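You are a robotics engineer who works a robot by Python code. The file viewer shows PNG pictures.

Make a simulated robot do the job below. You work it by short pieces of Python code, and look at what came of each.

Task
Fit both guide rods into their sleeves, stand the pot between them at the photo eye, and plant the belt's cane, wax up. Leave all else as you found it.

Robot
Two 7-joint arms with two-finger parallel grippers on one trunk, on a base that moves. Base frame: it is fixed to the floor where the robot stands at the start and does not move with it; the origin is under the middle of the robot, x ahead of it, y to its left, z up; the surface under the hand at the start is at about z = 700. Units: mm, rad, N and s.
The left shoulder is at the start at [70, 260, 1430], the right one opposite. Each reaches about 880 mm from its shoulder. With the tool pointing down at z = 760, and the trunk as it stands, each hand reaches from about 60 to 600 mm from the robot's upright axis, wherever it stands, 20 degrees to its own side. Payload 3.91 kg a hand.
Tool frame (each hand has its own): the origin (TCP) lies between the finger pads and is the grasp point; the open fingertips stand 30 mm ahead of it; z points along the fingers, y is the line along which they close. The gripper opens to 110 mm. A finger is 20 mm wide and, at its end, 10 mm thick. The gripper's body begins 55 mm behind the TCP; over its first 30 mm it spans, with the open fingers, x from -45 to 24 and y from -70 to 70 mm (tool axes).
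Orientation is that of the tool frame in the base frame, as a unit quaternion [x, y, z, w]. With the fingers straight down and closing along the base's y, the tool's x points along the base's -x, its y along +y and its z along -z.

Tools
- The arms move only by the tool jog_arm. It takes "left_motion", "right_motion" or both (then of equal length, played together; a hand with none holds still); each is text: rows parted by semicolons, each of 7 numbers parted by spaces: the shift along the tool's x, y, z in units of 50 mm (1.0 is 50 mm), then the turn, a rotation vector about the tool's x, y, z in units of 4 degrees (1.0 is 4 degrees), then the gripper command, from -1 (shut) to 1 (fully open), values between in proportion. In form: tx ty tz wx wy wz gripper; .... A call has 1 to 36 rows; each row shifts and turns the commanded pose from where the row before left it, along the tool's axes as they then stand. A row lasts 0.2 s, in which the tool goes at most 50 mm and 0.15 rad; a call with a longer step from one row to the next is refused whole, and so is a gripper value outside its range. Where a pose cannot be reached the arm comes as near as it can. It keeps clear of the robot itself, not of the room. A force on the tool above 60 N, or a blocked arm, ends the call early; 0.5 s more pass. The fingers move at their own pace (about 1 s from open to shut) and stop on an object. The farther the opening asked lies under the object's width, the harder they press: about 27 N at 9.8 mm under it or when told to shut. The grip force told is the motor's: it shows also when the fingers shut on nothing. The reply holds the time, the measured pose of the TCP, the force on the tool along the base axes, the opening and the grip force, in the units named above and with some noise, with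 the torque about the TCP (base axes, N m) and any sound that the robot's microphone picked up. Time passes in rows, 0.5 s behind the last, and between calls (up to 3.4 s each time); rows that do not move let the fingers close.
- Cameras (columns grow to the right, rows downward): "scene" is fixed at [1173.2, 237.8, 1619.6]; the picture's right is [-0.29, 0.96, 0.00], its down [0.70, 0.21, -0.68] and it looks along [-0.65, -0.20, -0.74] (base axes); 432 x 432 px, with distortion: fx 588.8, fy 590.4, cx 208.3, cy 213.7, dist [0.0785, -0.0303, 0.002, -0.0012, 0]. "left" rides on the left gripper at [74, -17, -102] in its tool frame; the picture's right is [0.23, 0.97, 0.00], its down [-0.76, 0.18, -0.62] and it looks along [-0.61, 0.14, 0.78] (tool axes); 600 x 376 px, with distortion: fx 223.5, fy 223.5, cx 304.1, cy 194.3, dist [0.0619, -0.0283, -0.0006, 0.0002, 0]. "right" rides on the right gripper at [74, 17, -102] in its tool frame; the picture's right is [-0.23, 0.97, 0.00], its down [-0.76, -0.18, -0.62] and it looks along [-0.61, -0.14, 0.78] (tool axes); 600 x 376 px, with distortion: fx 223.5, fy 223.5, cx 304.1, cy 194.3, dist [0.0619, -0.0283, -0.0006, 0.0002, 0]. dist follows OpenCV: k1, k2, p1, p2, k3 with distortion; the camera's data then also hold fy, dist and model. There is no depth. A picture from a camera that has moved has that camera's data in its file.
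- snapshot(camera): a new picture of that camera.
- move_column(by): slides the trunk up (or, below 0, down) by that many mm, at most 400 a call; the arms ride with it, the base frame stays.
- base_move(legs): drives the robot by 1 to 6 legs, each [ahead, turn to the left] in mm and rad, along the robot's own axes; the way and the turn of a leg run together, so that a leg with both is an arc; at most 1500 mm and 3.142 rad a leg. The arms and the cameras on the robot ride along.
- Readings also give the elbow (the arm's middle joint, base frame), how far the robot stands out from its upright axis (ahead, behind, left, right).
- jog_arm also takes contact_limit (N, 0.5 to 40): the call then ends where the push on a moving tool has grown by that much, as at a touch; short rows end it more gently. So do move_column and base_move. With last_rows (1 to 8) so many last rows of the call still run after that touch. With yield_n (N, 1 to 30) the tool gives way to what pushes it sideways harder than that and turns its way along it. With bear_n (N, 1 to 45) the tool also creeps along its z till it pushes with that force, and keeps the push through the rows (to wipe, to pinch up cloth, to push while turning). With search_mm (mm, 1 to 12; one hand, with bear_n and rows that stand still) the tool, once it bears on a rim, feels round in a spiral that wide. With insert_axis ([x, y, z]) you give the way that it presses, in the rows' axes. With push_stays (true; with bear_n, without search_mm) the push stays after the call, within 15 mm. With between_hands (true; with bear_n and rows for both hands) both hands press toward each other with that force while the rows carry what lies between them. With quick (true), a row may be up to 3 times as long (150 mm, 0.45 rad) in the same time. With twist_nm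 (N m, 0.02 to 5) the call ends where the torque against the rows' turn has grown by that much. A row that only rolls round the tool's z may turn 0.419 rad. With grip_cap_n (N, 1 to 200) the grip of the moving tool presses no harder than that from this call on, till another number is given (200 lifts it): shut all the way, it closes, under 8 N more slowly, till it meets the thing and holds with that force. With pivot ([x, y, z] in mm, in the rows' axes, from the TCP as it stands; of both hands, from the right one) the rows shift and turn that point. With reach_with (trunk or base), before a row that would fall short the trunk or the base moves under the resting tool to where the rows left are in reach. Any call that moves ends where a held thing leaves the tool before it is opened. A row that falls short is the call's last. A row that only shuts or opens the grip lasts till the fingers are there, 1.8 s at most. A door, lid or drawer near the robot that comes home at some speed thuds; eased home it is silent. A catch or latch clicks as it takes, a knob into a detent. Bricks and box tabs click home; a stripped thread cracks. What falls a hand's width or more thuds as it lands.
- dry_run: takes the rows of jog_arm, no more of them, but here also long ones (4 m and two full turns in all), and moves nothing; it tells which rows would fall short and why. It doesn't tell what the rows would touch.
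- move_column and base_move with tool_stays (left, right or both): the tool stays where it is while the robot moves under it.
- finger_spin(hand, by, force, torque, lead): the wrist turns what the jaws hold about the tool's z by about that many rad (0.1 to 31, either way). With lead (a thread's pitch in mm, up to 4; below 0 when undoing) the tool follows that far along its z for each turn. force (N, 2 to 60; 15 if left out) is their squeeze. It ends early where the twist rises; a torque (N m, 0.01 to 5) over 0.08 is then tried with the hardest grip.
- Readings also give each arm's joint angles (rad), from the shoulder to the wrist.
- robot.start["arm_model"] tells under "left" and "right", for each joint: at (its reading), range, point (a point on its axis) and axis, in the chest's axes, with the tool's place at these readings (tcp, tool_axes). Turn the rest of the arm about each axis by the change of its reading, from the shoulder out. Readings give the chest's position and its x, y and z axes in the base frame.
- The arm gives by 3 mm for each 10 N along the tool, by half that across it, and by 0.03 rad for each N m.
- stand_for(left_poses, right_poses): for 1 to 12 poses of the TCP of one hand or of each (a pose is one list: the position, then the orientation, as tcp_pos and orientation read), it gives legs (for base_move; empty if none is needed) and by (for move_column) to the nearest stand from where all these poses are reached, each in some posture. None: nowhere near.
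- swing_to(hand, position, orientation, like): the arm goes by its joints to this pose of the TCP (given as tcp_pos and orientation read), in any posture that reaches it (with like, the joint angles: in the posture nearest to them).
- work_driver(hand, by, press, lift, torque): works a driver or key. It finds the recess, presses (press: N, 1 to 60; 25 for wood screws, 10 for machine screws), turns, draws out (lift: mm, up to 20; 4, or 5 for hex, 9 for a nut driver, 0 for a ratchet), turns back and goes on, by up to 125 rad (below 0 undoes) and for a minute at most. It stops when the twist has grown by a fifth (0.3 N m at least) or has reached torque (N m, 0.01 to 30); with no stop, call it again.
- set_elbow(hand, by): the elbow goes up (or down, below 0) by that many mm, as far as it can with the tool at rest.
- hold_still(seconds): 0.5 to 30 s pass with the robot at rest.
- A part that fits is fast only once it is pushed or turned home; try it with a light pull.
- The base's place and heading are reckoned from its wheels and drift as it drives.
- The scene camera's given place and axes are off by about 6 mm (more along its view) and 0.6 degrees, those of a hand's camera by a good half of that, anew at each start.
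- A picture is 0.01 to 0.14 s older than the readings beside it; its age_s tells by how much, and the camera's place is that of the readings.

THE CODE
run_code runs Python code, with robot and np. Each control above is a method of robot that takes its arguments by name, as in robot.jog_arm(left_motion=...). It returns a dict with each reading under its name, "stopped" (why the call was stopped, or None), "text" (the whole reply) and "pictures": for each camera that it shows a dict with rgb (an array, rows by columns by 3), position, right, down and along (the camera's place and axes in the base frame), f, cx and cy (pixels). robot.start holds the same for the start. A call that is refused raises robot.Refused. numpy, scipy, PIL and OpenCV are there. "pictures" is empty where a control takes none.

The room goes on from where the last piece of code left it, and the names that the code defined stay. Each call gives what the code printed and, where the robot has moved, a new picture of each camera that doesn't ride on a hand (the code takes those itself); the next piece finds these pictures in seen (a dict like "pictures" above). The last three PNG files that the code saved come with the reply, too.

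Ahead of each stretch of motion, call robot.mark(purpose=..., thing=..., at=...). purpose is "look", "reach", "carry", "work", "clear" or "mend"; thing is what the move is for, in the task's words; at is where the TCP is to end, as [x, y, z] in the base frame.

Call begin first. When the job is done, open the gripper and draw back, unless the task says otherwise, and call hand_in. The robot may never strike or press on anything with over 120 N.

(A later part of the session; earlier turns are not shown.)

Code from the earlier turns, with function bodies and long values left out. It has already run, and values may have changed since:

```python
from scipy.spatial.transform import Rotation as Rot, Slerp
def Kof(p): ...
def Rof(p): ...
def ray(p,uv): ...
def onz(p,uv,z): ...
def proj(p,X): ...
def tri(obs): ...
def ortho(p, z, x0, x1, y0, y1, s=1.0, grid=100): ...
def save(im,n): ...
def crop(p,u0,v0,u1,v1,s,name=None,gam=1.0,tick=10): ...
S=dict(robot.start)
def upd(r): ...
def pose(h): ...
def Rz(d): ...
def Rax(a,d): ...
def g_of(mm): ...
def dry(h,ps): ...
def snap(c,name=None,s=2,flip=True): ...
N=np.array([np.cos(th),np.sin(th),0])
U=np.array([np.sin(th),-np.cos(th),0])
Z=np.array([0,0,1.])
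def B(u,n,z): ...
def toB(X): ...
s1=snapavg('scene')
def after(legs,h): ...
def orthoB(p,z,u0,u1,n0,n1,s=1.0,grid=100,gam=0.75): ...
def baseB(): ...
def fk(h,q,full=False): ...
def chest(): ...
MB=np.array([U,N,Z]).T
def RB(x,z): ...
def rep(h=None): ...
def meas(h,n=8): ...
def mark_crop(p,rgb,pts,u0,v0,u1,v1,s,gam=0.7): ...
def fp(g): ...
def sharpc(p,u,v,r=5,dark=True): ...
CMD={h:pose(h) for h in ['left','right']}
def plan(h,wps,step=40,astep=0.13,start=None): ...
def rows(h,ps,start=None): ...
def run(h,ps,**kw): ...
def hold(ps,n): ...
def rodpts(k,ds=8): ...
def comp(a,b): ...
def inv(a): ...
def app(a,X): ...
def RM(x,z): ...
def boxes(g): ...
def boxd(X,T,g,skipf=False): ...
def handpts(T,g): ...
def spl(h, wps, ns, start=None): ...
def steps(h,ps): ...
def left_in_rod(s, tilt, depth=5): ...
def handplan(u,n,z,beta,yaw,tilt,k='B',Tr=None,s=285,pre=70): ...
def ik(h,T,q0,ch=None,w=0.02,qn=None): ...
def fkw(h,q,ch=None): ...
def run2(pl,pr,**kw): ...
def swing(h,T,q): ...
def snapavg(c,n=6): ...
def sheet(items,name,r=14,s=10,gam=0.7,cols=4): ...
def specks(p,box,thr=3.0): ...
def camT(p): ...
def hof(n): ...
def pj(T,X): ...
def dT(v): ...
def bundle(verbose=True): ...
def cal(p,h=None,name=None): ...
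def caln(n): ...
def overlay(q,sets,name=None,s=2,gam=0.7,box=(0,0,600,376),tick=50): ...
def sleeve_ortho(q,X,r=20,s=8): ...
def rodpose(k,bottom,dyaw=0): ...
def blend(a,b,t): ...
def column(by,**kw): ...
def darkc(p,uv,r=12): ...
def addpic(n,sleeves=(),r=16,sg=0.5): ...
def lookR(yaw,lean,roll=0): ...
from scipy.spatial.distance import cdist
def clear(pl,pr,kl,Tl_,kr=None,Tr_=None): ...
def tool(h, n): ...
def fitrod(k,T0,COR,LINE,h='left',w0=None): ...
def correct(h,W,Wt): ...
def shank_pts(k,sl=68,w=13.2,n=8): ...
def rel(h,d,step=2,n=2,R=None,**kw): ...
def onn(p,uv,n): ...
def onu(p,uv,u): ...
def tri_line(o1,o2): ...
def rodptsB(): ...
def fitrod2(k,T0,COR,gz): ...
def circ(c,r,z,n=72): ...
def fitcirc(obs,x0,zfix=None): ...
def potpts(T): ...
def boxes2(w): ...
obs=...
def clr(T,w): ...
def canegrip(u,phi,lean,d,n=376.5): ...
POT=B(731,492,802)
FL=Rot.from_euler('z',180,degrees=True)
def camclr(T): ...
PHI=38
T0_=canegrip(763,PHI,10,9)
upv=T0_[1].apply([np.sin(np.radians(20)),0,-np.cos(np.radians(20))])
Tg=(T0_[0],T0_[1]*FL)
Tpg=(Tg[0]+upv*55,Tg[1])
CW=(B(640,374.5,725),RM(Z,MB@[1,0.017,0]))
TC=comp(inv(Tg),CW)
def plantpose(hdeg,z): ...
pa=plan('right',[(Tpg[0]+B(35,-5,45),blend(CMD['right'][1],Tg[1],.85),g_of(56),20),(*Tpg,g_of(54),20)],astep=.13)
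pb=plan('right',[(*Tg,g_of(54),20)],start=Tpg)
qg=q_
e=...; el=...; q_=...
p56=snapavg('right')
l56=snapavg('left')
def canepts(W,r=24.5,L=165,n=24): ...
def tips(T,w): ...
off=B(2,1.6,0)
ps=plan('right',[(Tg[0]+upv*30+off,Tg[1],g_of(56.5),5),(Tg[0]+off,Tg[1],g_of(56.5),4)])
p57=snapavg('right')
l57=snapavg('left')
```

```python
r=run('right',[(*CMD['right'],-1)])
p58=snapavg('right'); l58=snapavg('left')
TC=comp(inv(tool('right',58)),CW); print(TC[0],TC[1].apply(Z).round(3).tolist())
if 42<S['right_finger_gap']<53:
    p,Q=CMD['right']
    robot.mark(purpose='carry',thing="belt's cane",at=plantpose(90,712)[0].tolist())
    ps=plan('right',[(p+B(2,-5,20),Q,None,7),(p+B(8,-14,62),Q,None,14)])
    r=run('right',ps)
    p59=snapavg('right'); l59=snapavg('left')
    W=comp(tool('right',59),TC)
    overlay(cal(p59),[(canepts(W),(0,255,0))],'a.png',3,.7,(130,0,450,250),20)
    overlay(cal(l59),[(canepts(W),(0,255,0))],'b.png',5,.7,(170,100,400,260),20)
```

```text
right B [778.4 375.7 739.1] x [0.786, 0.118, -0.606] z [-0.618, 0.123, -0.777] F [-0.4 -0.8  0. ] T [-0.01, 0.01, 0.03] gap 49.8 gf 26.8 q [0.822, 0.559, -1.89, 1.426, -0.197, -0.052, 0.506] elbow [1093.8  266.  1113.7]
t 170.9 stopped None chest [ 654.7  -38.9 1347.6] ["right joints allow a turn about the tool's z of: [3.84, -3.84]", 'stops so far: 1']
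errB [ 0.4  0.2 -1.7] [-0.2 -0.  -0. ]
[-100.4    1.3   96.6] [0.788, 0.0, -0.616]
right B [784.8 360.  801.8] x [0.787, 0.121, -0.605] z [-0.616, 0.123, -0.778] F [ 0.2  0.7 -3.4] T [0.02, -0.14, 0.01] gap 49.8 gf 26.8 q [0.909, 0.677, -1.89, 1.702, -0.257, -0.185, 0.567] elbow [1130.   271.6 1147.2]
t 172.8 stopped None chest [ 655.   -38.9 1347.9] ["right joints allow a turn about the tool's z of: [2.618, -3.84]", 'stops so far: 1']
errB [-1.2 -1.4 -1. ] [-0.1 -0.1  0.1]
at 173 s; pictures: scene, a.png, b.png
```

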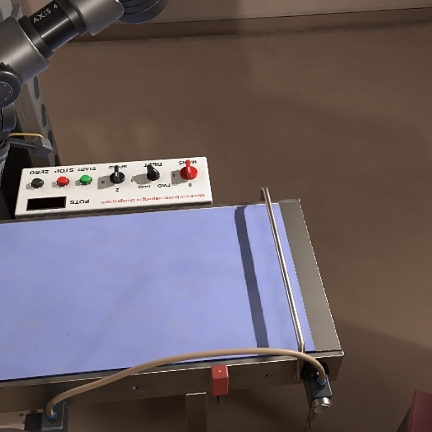

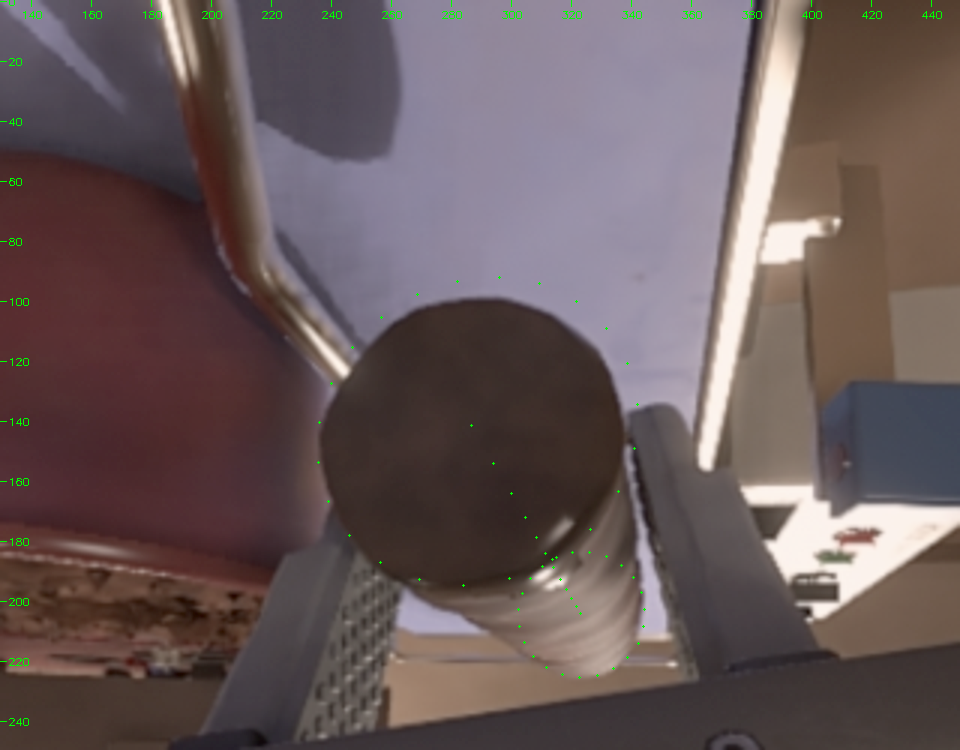

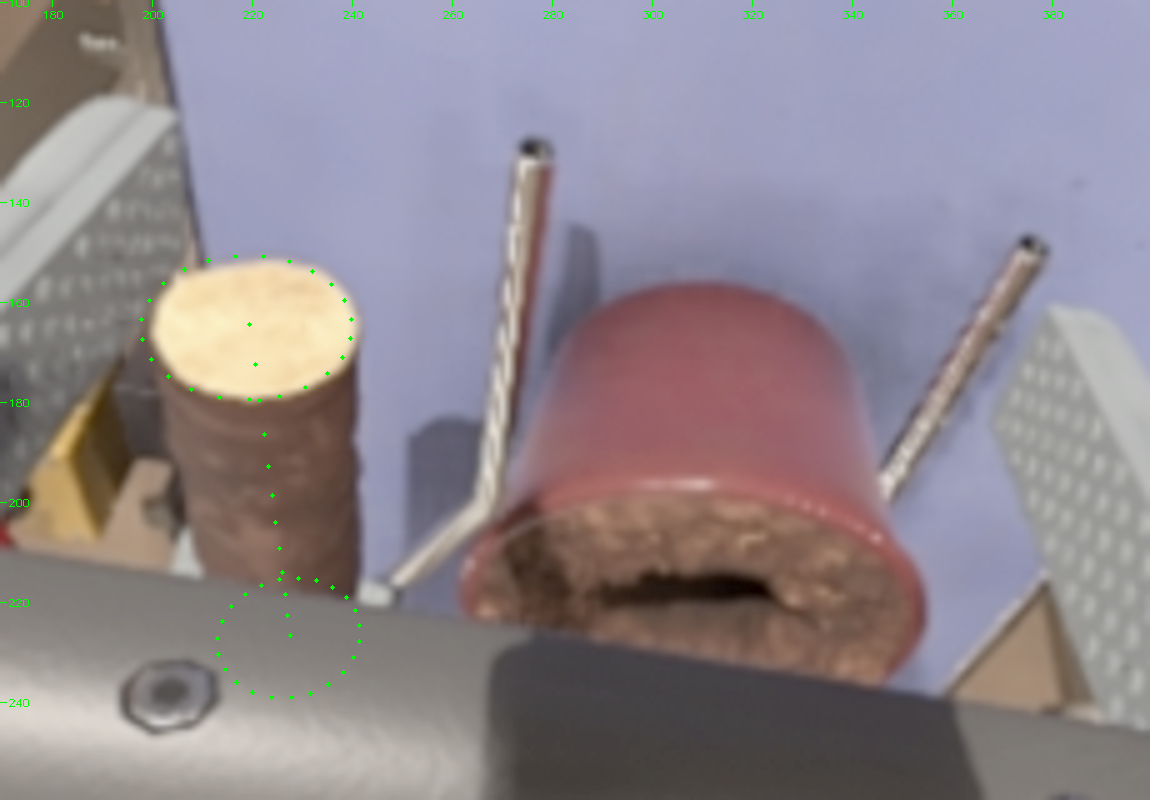

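```python
TC=(TC[0]+CMD['right'][1].inv().apply(N)*1.0,TC[1])
p,Q=CMD['right']
for hdeg in (85,):
    Tp=plantpose(hdeg,822)
    pr=spl('right',[(p+B(0,0,45),blend(Q,Tp[1],.08),-1),(B(770,385,925),blend(Q,Tp[1],.45),-1),(B(745,440,972),blend(Q,Tp[1],.85),-1),(*Tp,-1)],[2,6,7,4])
    pl=hold(spl('left',[(B(520,455,915),lookR(-90,28),1)],[10]),9)
    print(steps('right',pr))
    for a,b in list(zip(pr,pl))[1::2]:
        C_=canepts(comp(a[:2],TC)); print(toB(app(comp(a[:2],TC),[0,0,0])),{k:round(cdist(C_,X).min()) for k,X in obs.items()},round(boxd(handpts(a[:2],0),b[:2],1)),round(boxd(C_,b[:2],1)))
    d_=robot.dry_run(right_motion=rows('right',pr+spl('right',[(*plantpose(hdeg,705),-1)],[10],Tp)),left_motion=rows('left',hold(pl,10))); print(d_['text'])
```

```text
(np.float64(22.5), 0.12538107108266713)
[650.  350.7 819.3] {'pot': 61, 'rodA': 88, 'eye': 54, 'estop': 121} 217 113
[653.2 345.8 822.4] {'pot': 67, 'rodA': 95, 'eye': 53, 'estop': 150} 200 112
[661.3 345.7 825.7] {'pot': 68, 'rodA': 98, 'eye': 57, 'estop': 175} 180 115
[673.5 350.8 830.5] {'pot': 58, 'rodA': 100, 'eye': 67, 'estop': 169} 165 123
[685.2 368.8 827.2] {'pot': 37, 'rodA': 90, 'eye': 79, 'estop': 168} 152 132
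[698.6 391.3 827.3] {'pot': 15, 'rodA': 86, 'eye': 98, 'estop': 175} 140 143
[712.3 418.1 831.5] {'pot': 21, 'rodA': 93, 'eye': 123, 'estop': 189} 132 155
[722.3 447.2 831.2] {'pot': 29, 'rodA': 99, 'eye': 149, 'estop': 207} 128 170
[728.3 476.8 824.5] {'pot': 42, 'rodA': 99, 'eye': 173, 'estop': 225} 127 176
every row is in reach
at 173 s; pictures: scene
```

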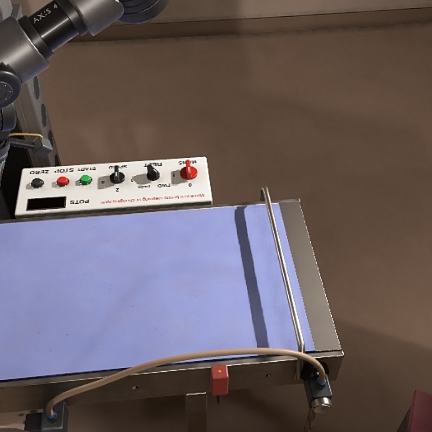

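```python
pr=spl('right',[(p+B(0,0,45),blend(Q,Tp[1],.08),-1),(B(770,385,938),blend(Q,Tp[1],.45),-1),(B(745,440,982),blend(Q,Tp[1],.85),-1),(*Tp,-1)],[2,6,7,4]); pr=hold(pr,1); pl=hold(pl,1)
d_=robot.dry_run(right_motion=rows('right',pr),left_motion=rows('left',pl)); print(d_['text'])
if 'every row' in d_['text']:
    r=run2(pl,pr)
    p60=snapavg('right'); l60=snapavg('left')
    W=comp(tool('right',60),TC); print(toB(W[0]),toB(W[1].apply(Z)).round(3).tolist())
    overlay(cal(p60),[(canepts(W),(0,255,0)),(circ(POT,74,802),(0,255,255)),(circ(POT,29,795),(255,0,0))],'a.png',3,.7,(130,0,450,300),20)
    overlay(cal(l60),[(canepts(W),(0,255,0)),(circ(POT,74,802),(0,255,255)),(circ(POT,29,795),(255,0,0))],'b.png',6,.7,(200,90,400,250),20)
```

```text
every row is in reach
left B [516.6 453.4 912.8] x [-0.884, -0.004, -0.468] z [0.468, 0.001, -0.884] F [0.4 0.5 0.7] T [0.02, 0.0, 0.01] gap 110.0 gf 0.1 q [1.237, 0.613, -1.751, 1.679, -0.806, -0.045, 0.972] elbow [ 205.9  342.8 1234.4]
right B [732.  476.4 961.2] x [-0.047, 0.617, 0.786] z [-0.07, 0.783, -0.618] F [-0.2  0.7 -2.3] T [-0.04, -0.0, -0.03] gap 49.8 gf 26.5 q [1.501, -0.061, -2.323, 1.902, -1.299, -1.15, 0.541] elbow [ 872.4  403.8 1295.8]
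t 177.1 stopped None chest [ 655.3  -38.2 1346.5] ["left joints allow a turn about the tool's z of: [4.189, -2.094]", "right joints allow a turn about the tool's z of: [5.76, -3.665]", 'stops so far: 1']
errB [-3.4 -1.6 -2.2] [-0.1  0.1  0.2]
errB [ 0.1 -1.1  0.6] [-0.2  0.4 -0. ]
[730.1 490.2 822.9] [0.007, 0.003, 1.0]
at 177 s; pictures: scene, a.png, b.png
```

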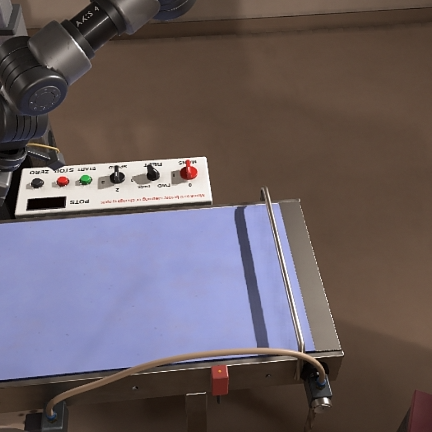

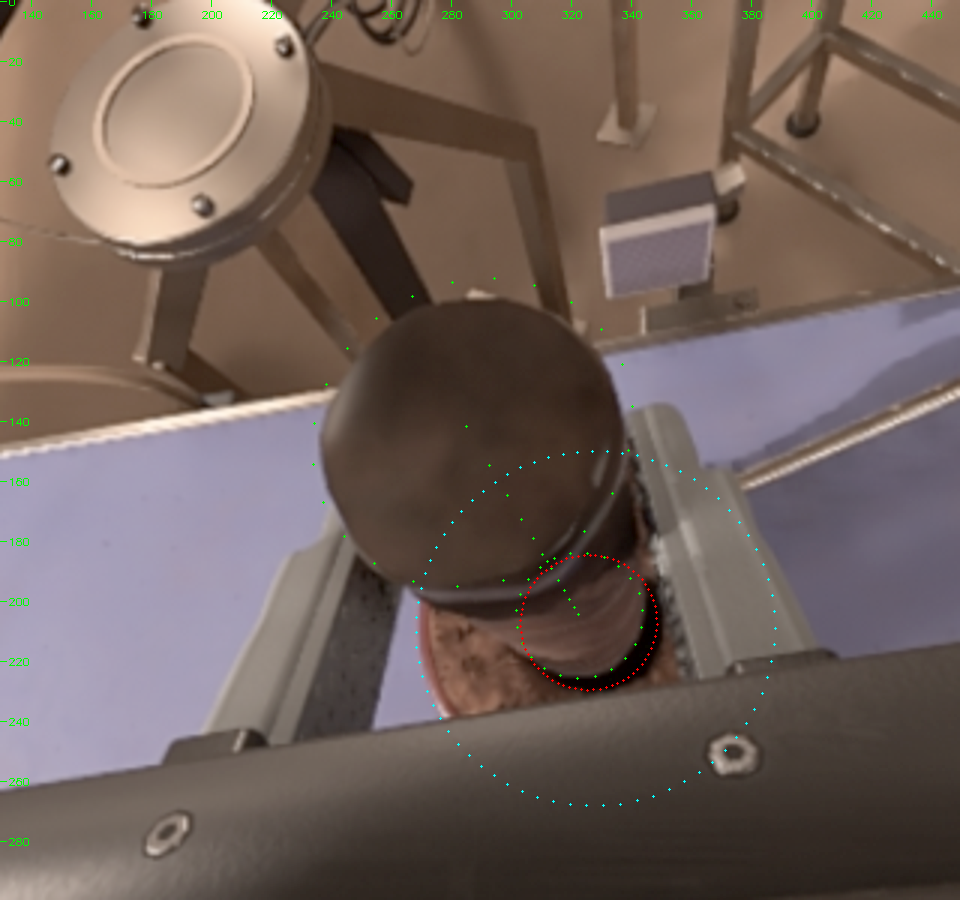

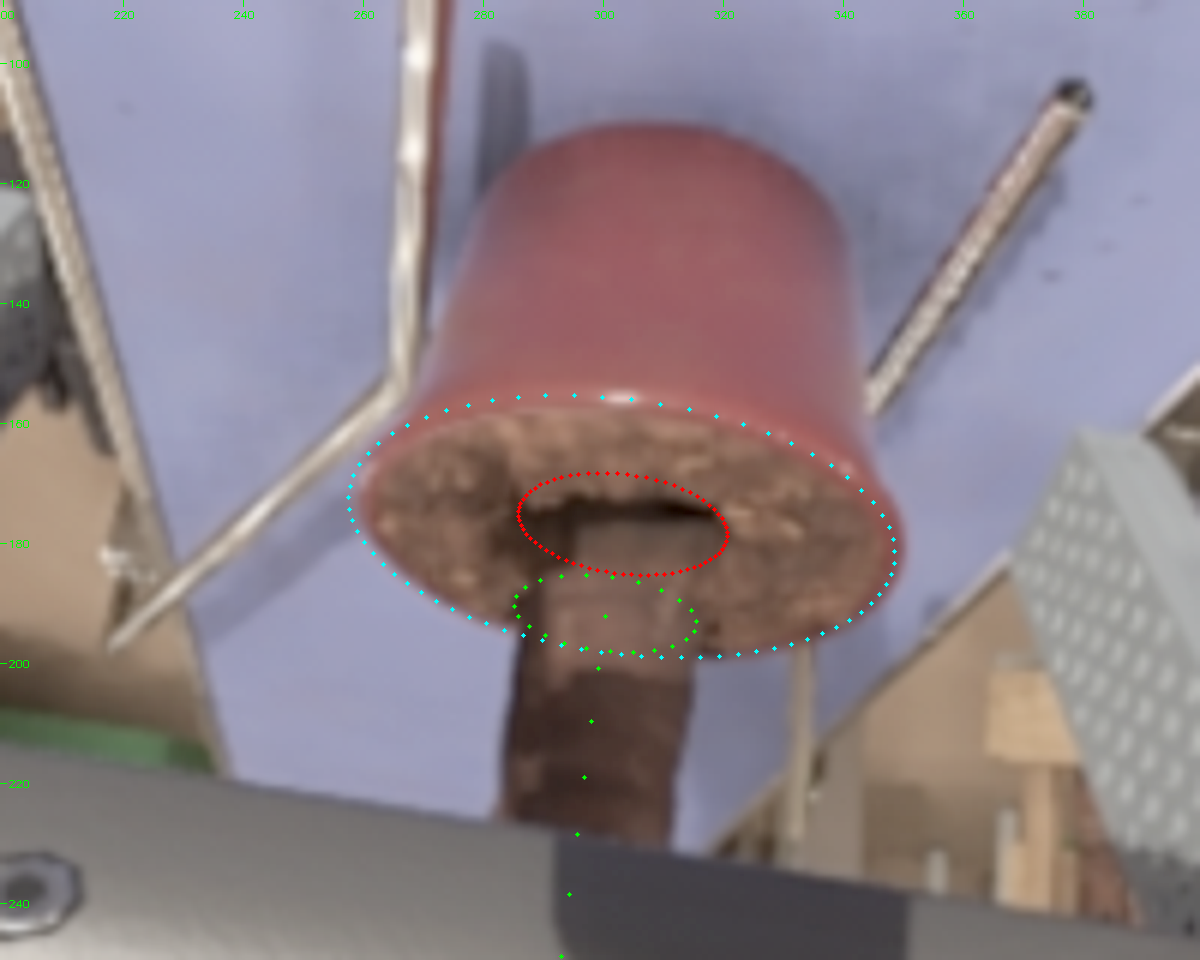

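```python
p,Q=CMD['right']; p=p+B(0.6,3.3,0)
robot.mark(purpose='work',thing="belt's cane",at=(p-Z*105).tolist())
ps=plan('right',[(p-Z*10,Q,None,5),(p-Z*120,Q,None,4.5)])
d_=dry('right',ps)
if 'every row' in d_['text']:
    r=run('right',ps,contact_limit=9)
    p61=snapavg('right'); l61=snapavg('left')
    W=comp(tool('right',61),TC); print(toB(W[0]),toB(W[1].apply(Z)).round(3).tolist())
    overlay(cal(p61),[(canepts(W),(0,255,0)),(circ(POT,74,802),(0,255,255))],'a.png',3,.7,(130,0,450,300),20)
    overlay(cal(l61),[(canepts(W),(0,255,0)),(circ(POT,74,802),(0,255,255))],'b.png',6,.7,(200,90,400,250),20)
```

```text
every row is in reach
right B [731.7 480.4 866.1] x [-0.05, 0.614, 0.787] z [-0.066, 0.785, -0.617] F [-0.1  0.  -2.8] T [0.0, 0.01, -0.02] gap 49.8 gf 26.6 q [1.318, 0.01, -2.426, 1.67, -0.658, -1.234, -0.091] elbow [ 900.4  390.1 1231.3]
t 182.5 stopped stopped in row 24 (right hand): the force on the tool changed by as much as was asked; the commanded pose now lies on the row's line, as far along as the tool got chest [ 654.7  -38.3 1347. ] ["right joints allow a turn about the tool's z of: [6.283, -3.142]", 'stops so far: 1', "stopped in row 24 (right hand): the force on the tool changed by as much as was asked; the commanded pose now lies on the row's line, as far along as the tool got"]
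errB [-0.7 -0.5 25.5] [-0.1  0.1 -0. ]
[730.9 494.5 727.8] [0.002, 0.001, 1.0]
at 182 s; pictures: scene, a.png, b.png
```

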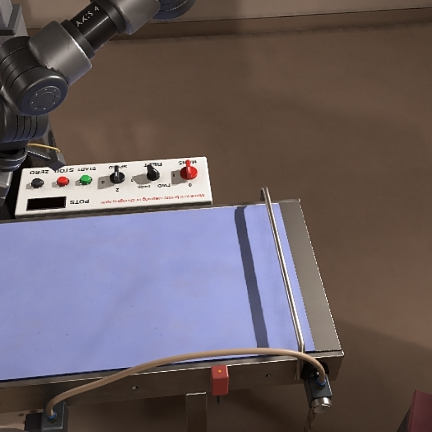

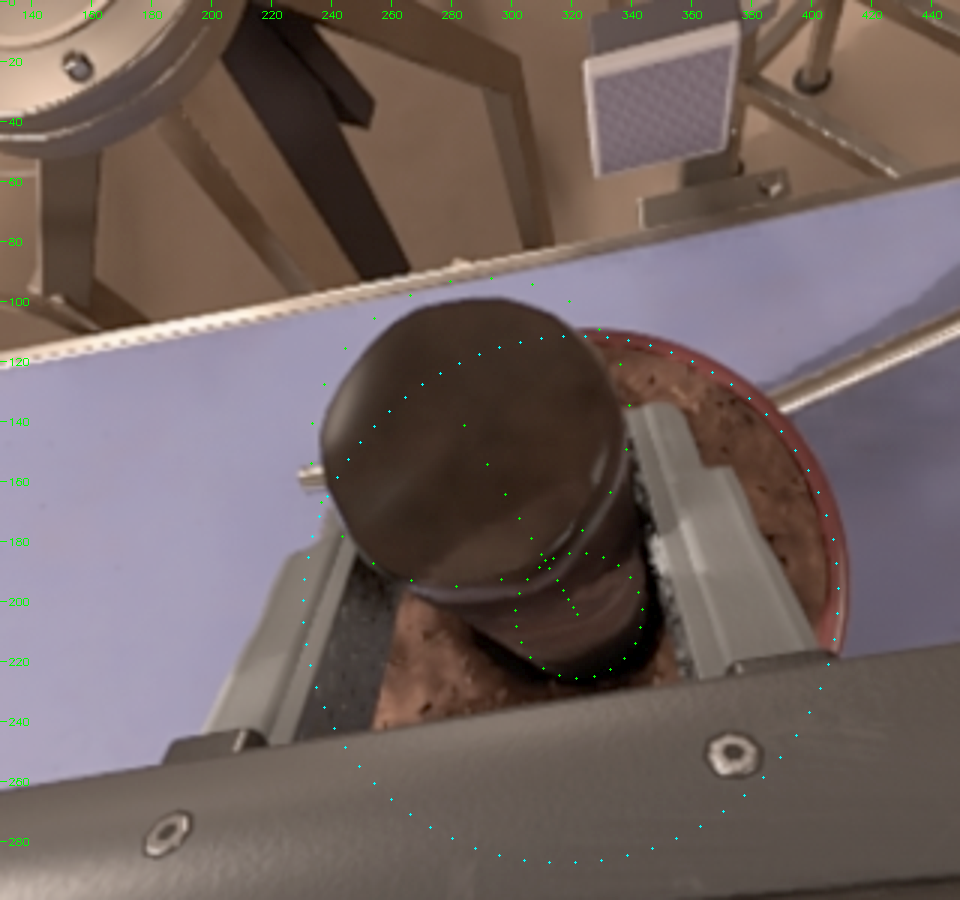

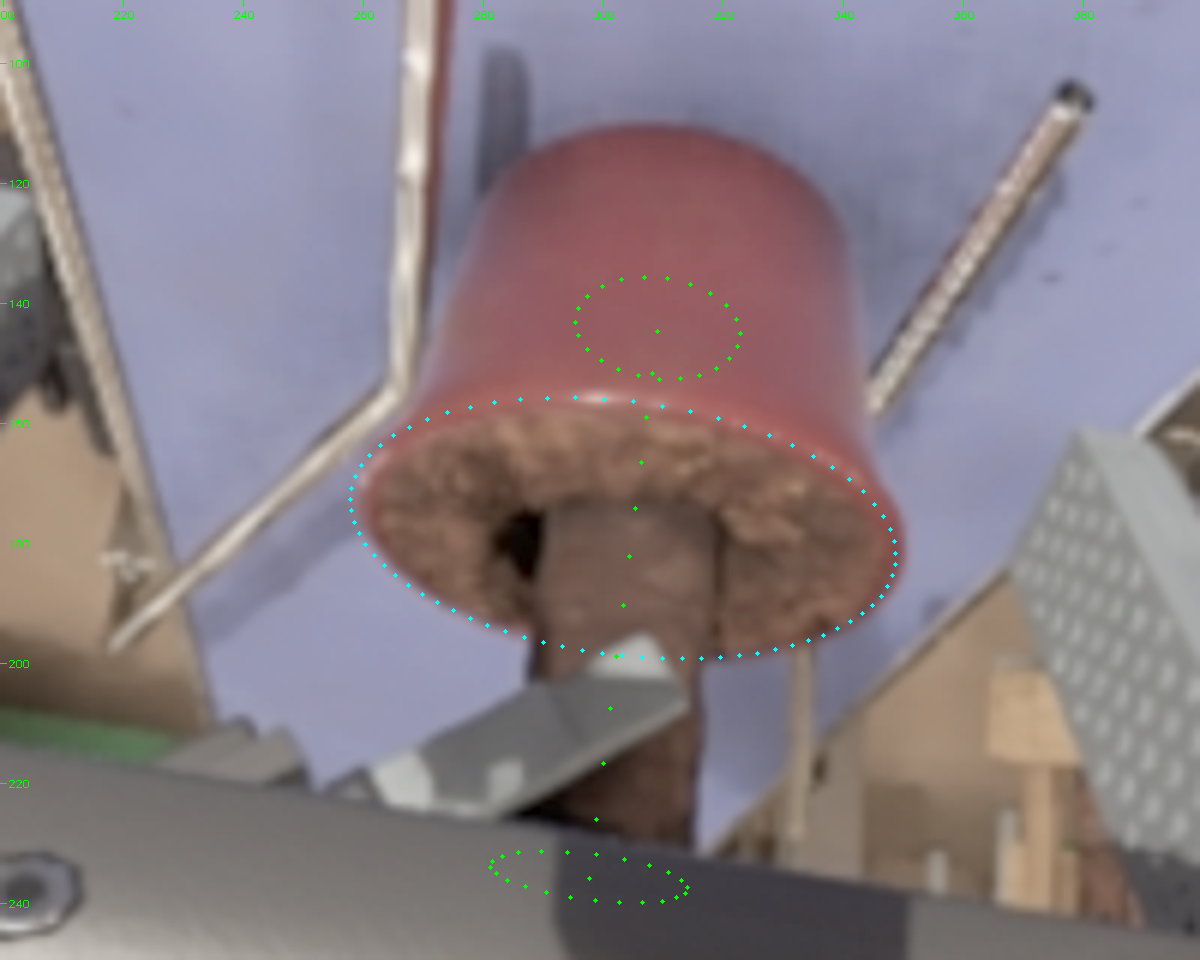

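```python
p,Q=CMD['right']
r=run('right',plan('right',[(p-Z*14,Q,None,1.4)]),contact_limit=22)
p62=snapavg('right'); l62=snapavg('left')
W=comp(tool('right',62),TC); print(toB(W[0]),toB(W[1].apply(Z)).round(3).tolist())
overlay(cal(p62),[(canepts(W),(0,255,0)),(circ(POT,74,802),(0,255,255))],'a.png',3,.7,(130,0,450,300),20)
overlay(cal(l62),[(canepts(W),(0,255,0)),(circ(POT,74,802),(0,255,255))],'b.png',6,.7,(200,90,400,250),20)
```

```text
right B [730.5 480.1 865.5] x [-0.047, 0.608, 0.792] z [-0.07, 0.789, -0.61] F [-1.4  0.2  0.2] T [0.11, 0.01, 0.02] gap 49.8 gf 26.5 q [1.306, 0.033, -2.419, 1.674, -0.586, -1.253, -0.168] elbow [ 908.1  390.3 1228.1]
t 184.3 stopped stopped in row 7 (right hand): the force on the tool changed by as much as was asked; the commanded pose now lies on the row's line, as far along as the tool got chest [ 654.4  -37.9 1347.3] ["right joints allow a turn about the tool's z of: [6.283, -3.142]", 'stops so far: 1', "stopped in row 7 (right hand): the force on the tool changed by as much as was asked; the commanded pose now lies on the row's line, as far along as the tool got"]
errB [-1.2 -0.3 13.4] [0.5 0.3 0.1]
[730.1 495.2 727.6] [0.007, -0.007, 1.0]
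at 184 s; pictures: scene, a.png, b.png
```

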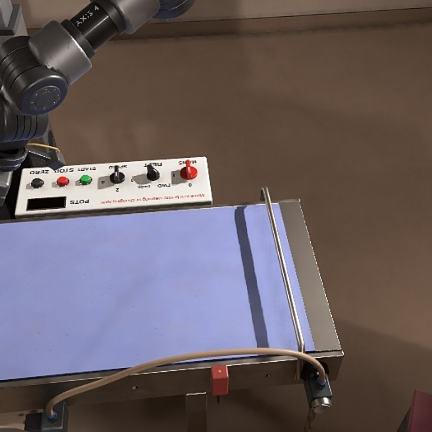

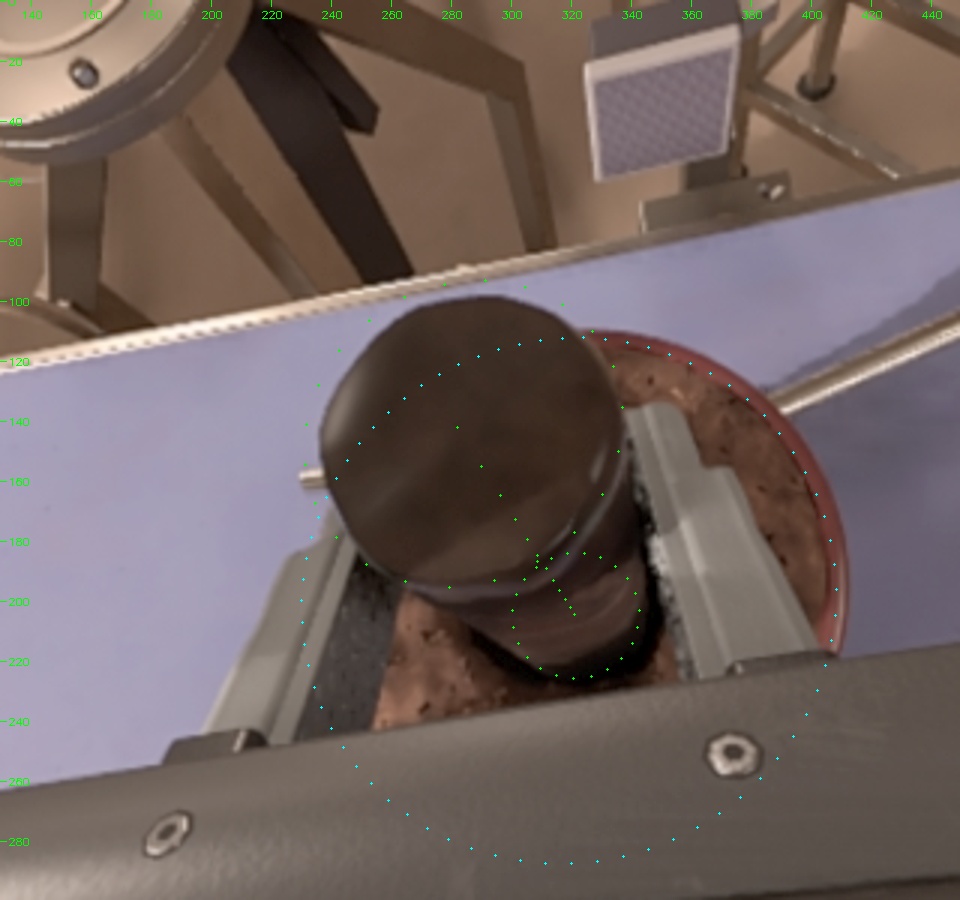

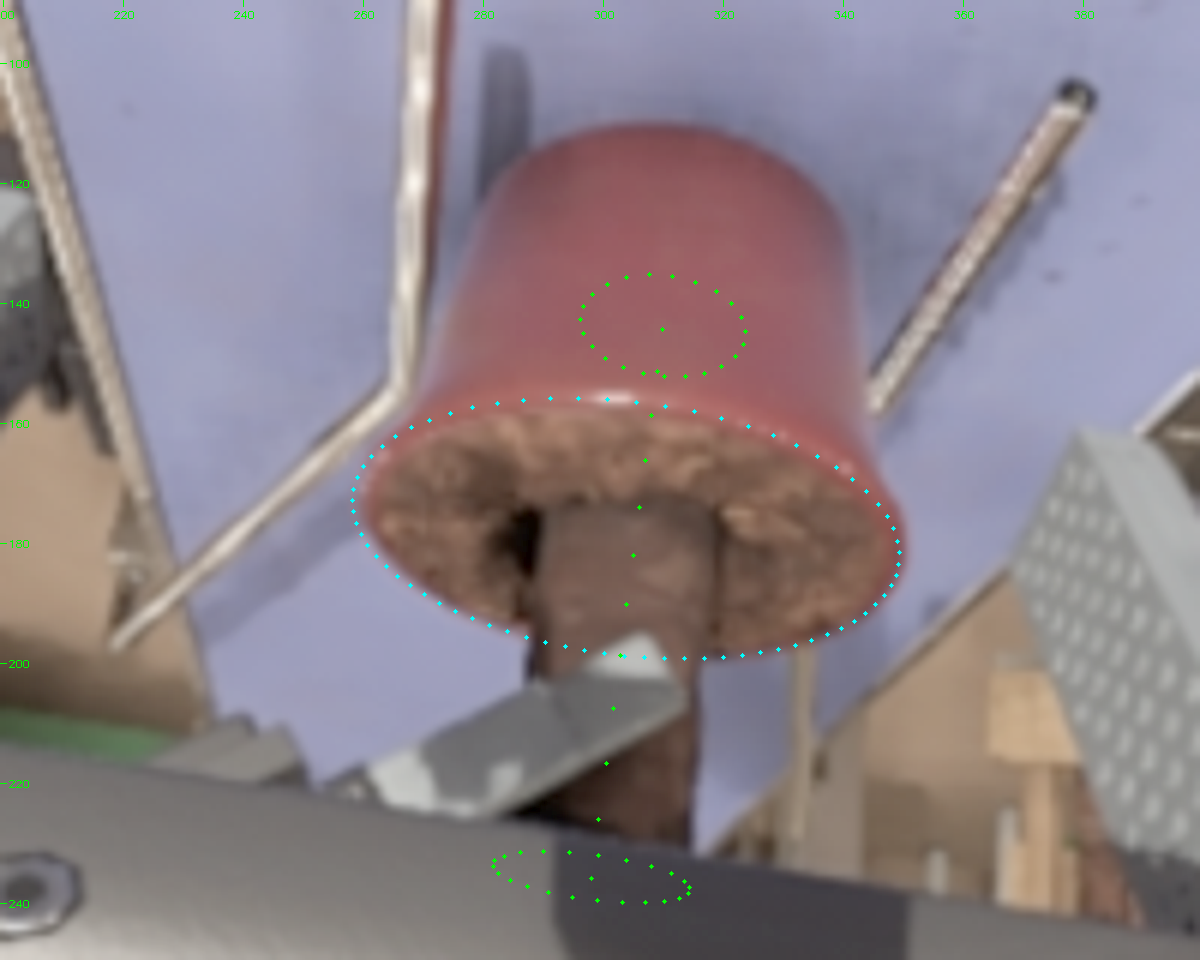

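```python
p,Q=CMD['right']; end=app((p,Q),[0,0,-140])+B(25,0,0)
ps=[(p,Q,g_of(85))]*3+plan('right',[(app((p,Q),[0,0,-60]),Q,1,20),(end,Q,1,28)])
d_=dry('right',ps)
if 'every row' in d_['text']:
    robot.mark(purpose='clear',thing="belt's cane",at=end.tolist())
    r=run('right',ps)
    p63=snapavg('right'); l63=snapavg('left'); s63=snapavg('scene')
    overlay(cal(p63),[(canepts(W),(0,255,0))],'a.png')
    overlay(cal(l63),[(canepts(W),(0,255,0))],'b.png')
    save(np.vstack([crop(s_,10,150,220,220,5,None,1,0)[::-1,::-1] for s_ in (s1,s63)]),'c.png')
```

```text
every row is in reach
right B [765.2 370.4 951.7] x [-0.056, 0.614, 0.787] z [-0.065, 0.784, -0.617] F [-0.4 -0.1  0.7] T [0.0, 0.0, -0.01] gap 109.9 gf 0.0 q [0.768, 0.468, -1.559, 2.215, -0.888, -1.737, -0.766] elbow [1061.5  271.4 1095.8]
t 187.4 stopped None chest [ 654.3  -38.2 1348.8] ["right joints allow a turn about the tool's z of: [3.84, -2.269]", 'stops so far: 1']
errB [-0.2  0.8  0.8] [-0.5 -0.6  0.1]
at 187 s; pictures: scene, a.png, b.png, c.png
```

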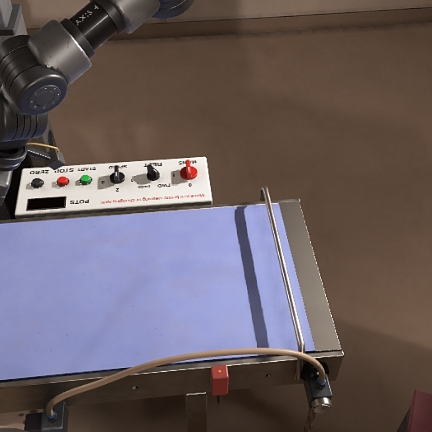

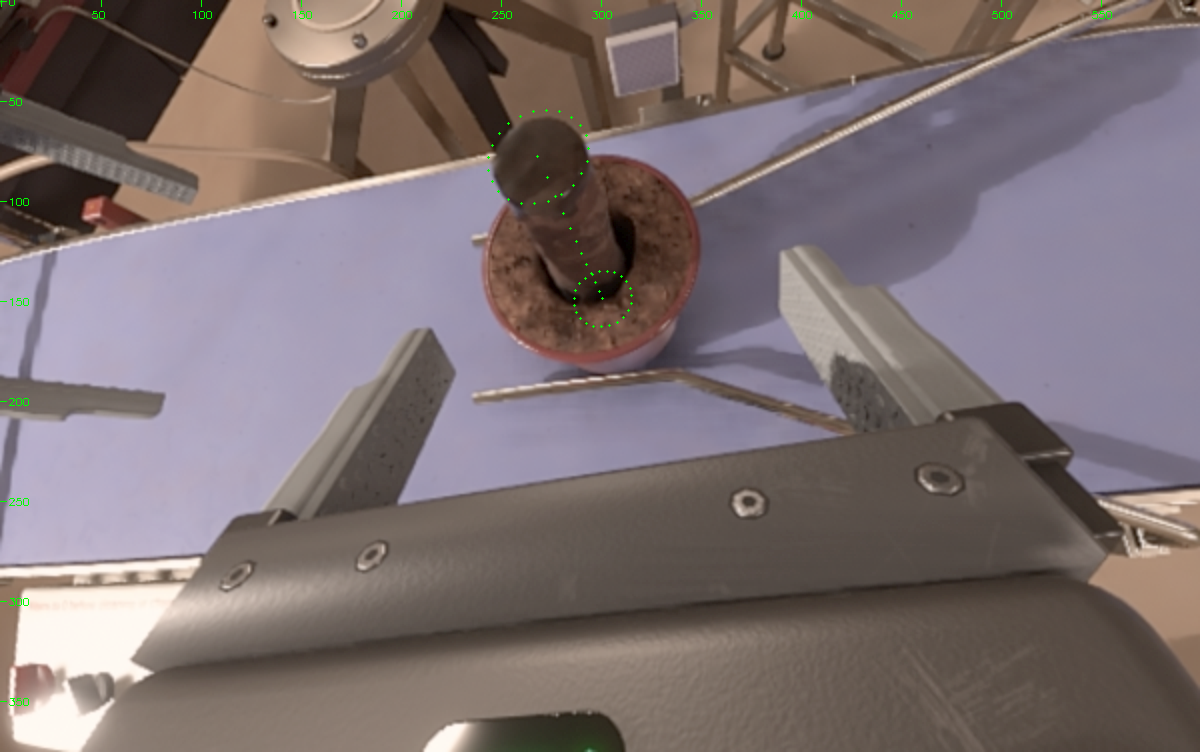

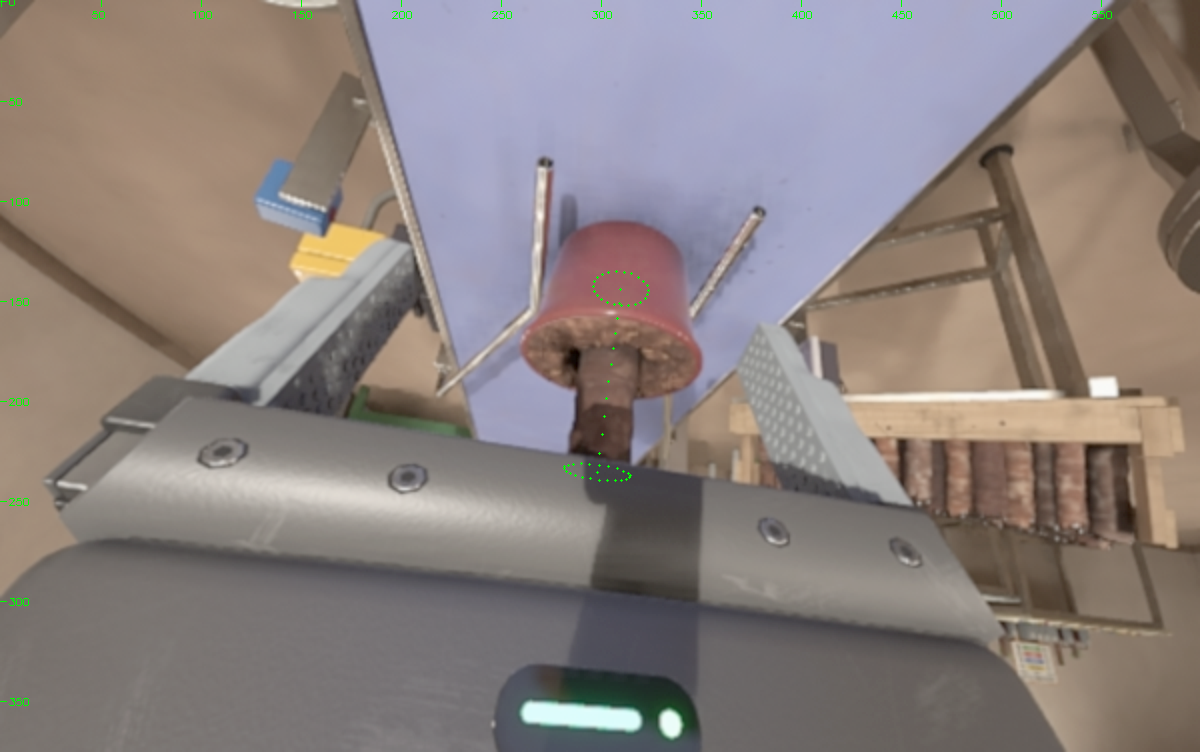

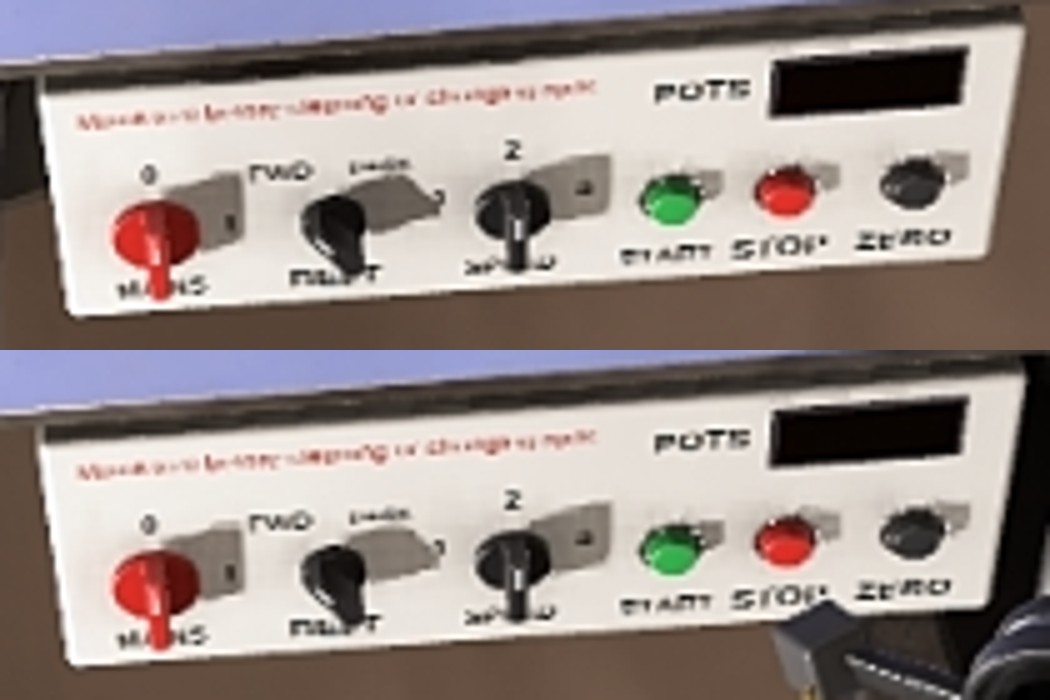

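Request:
hand_in()

```text
Handed in.
```

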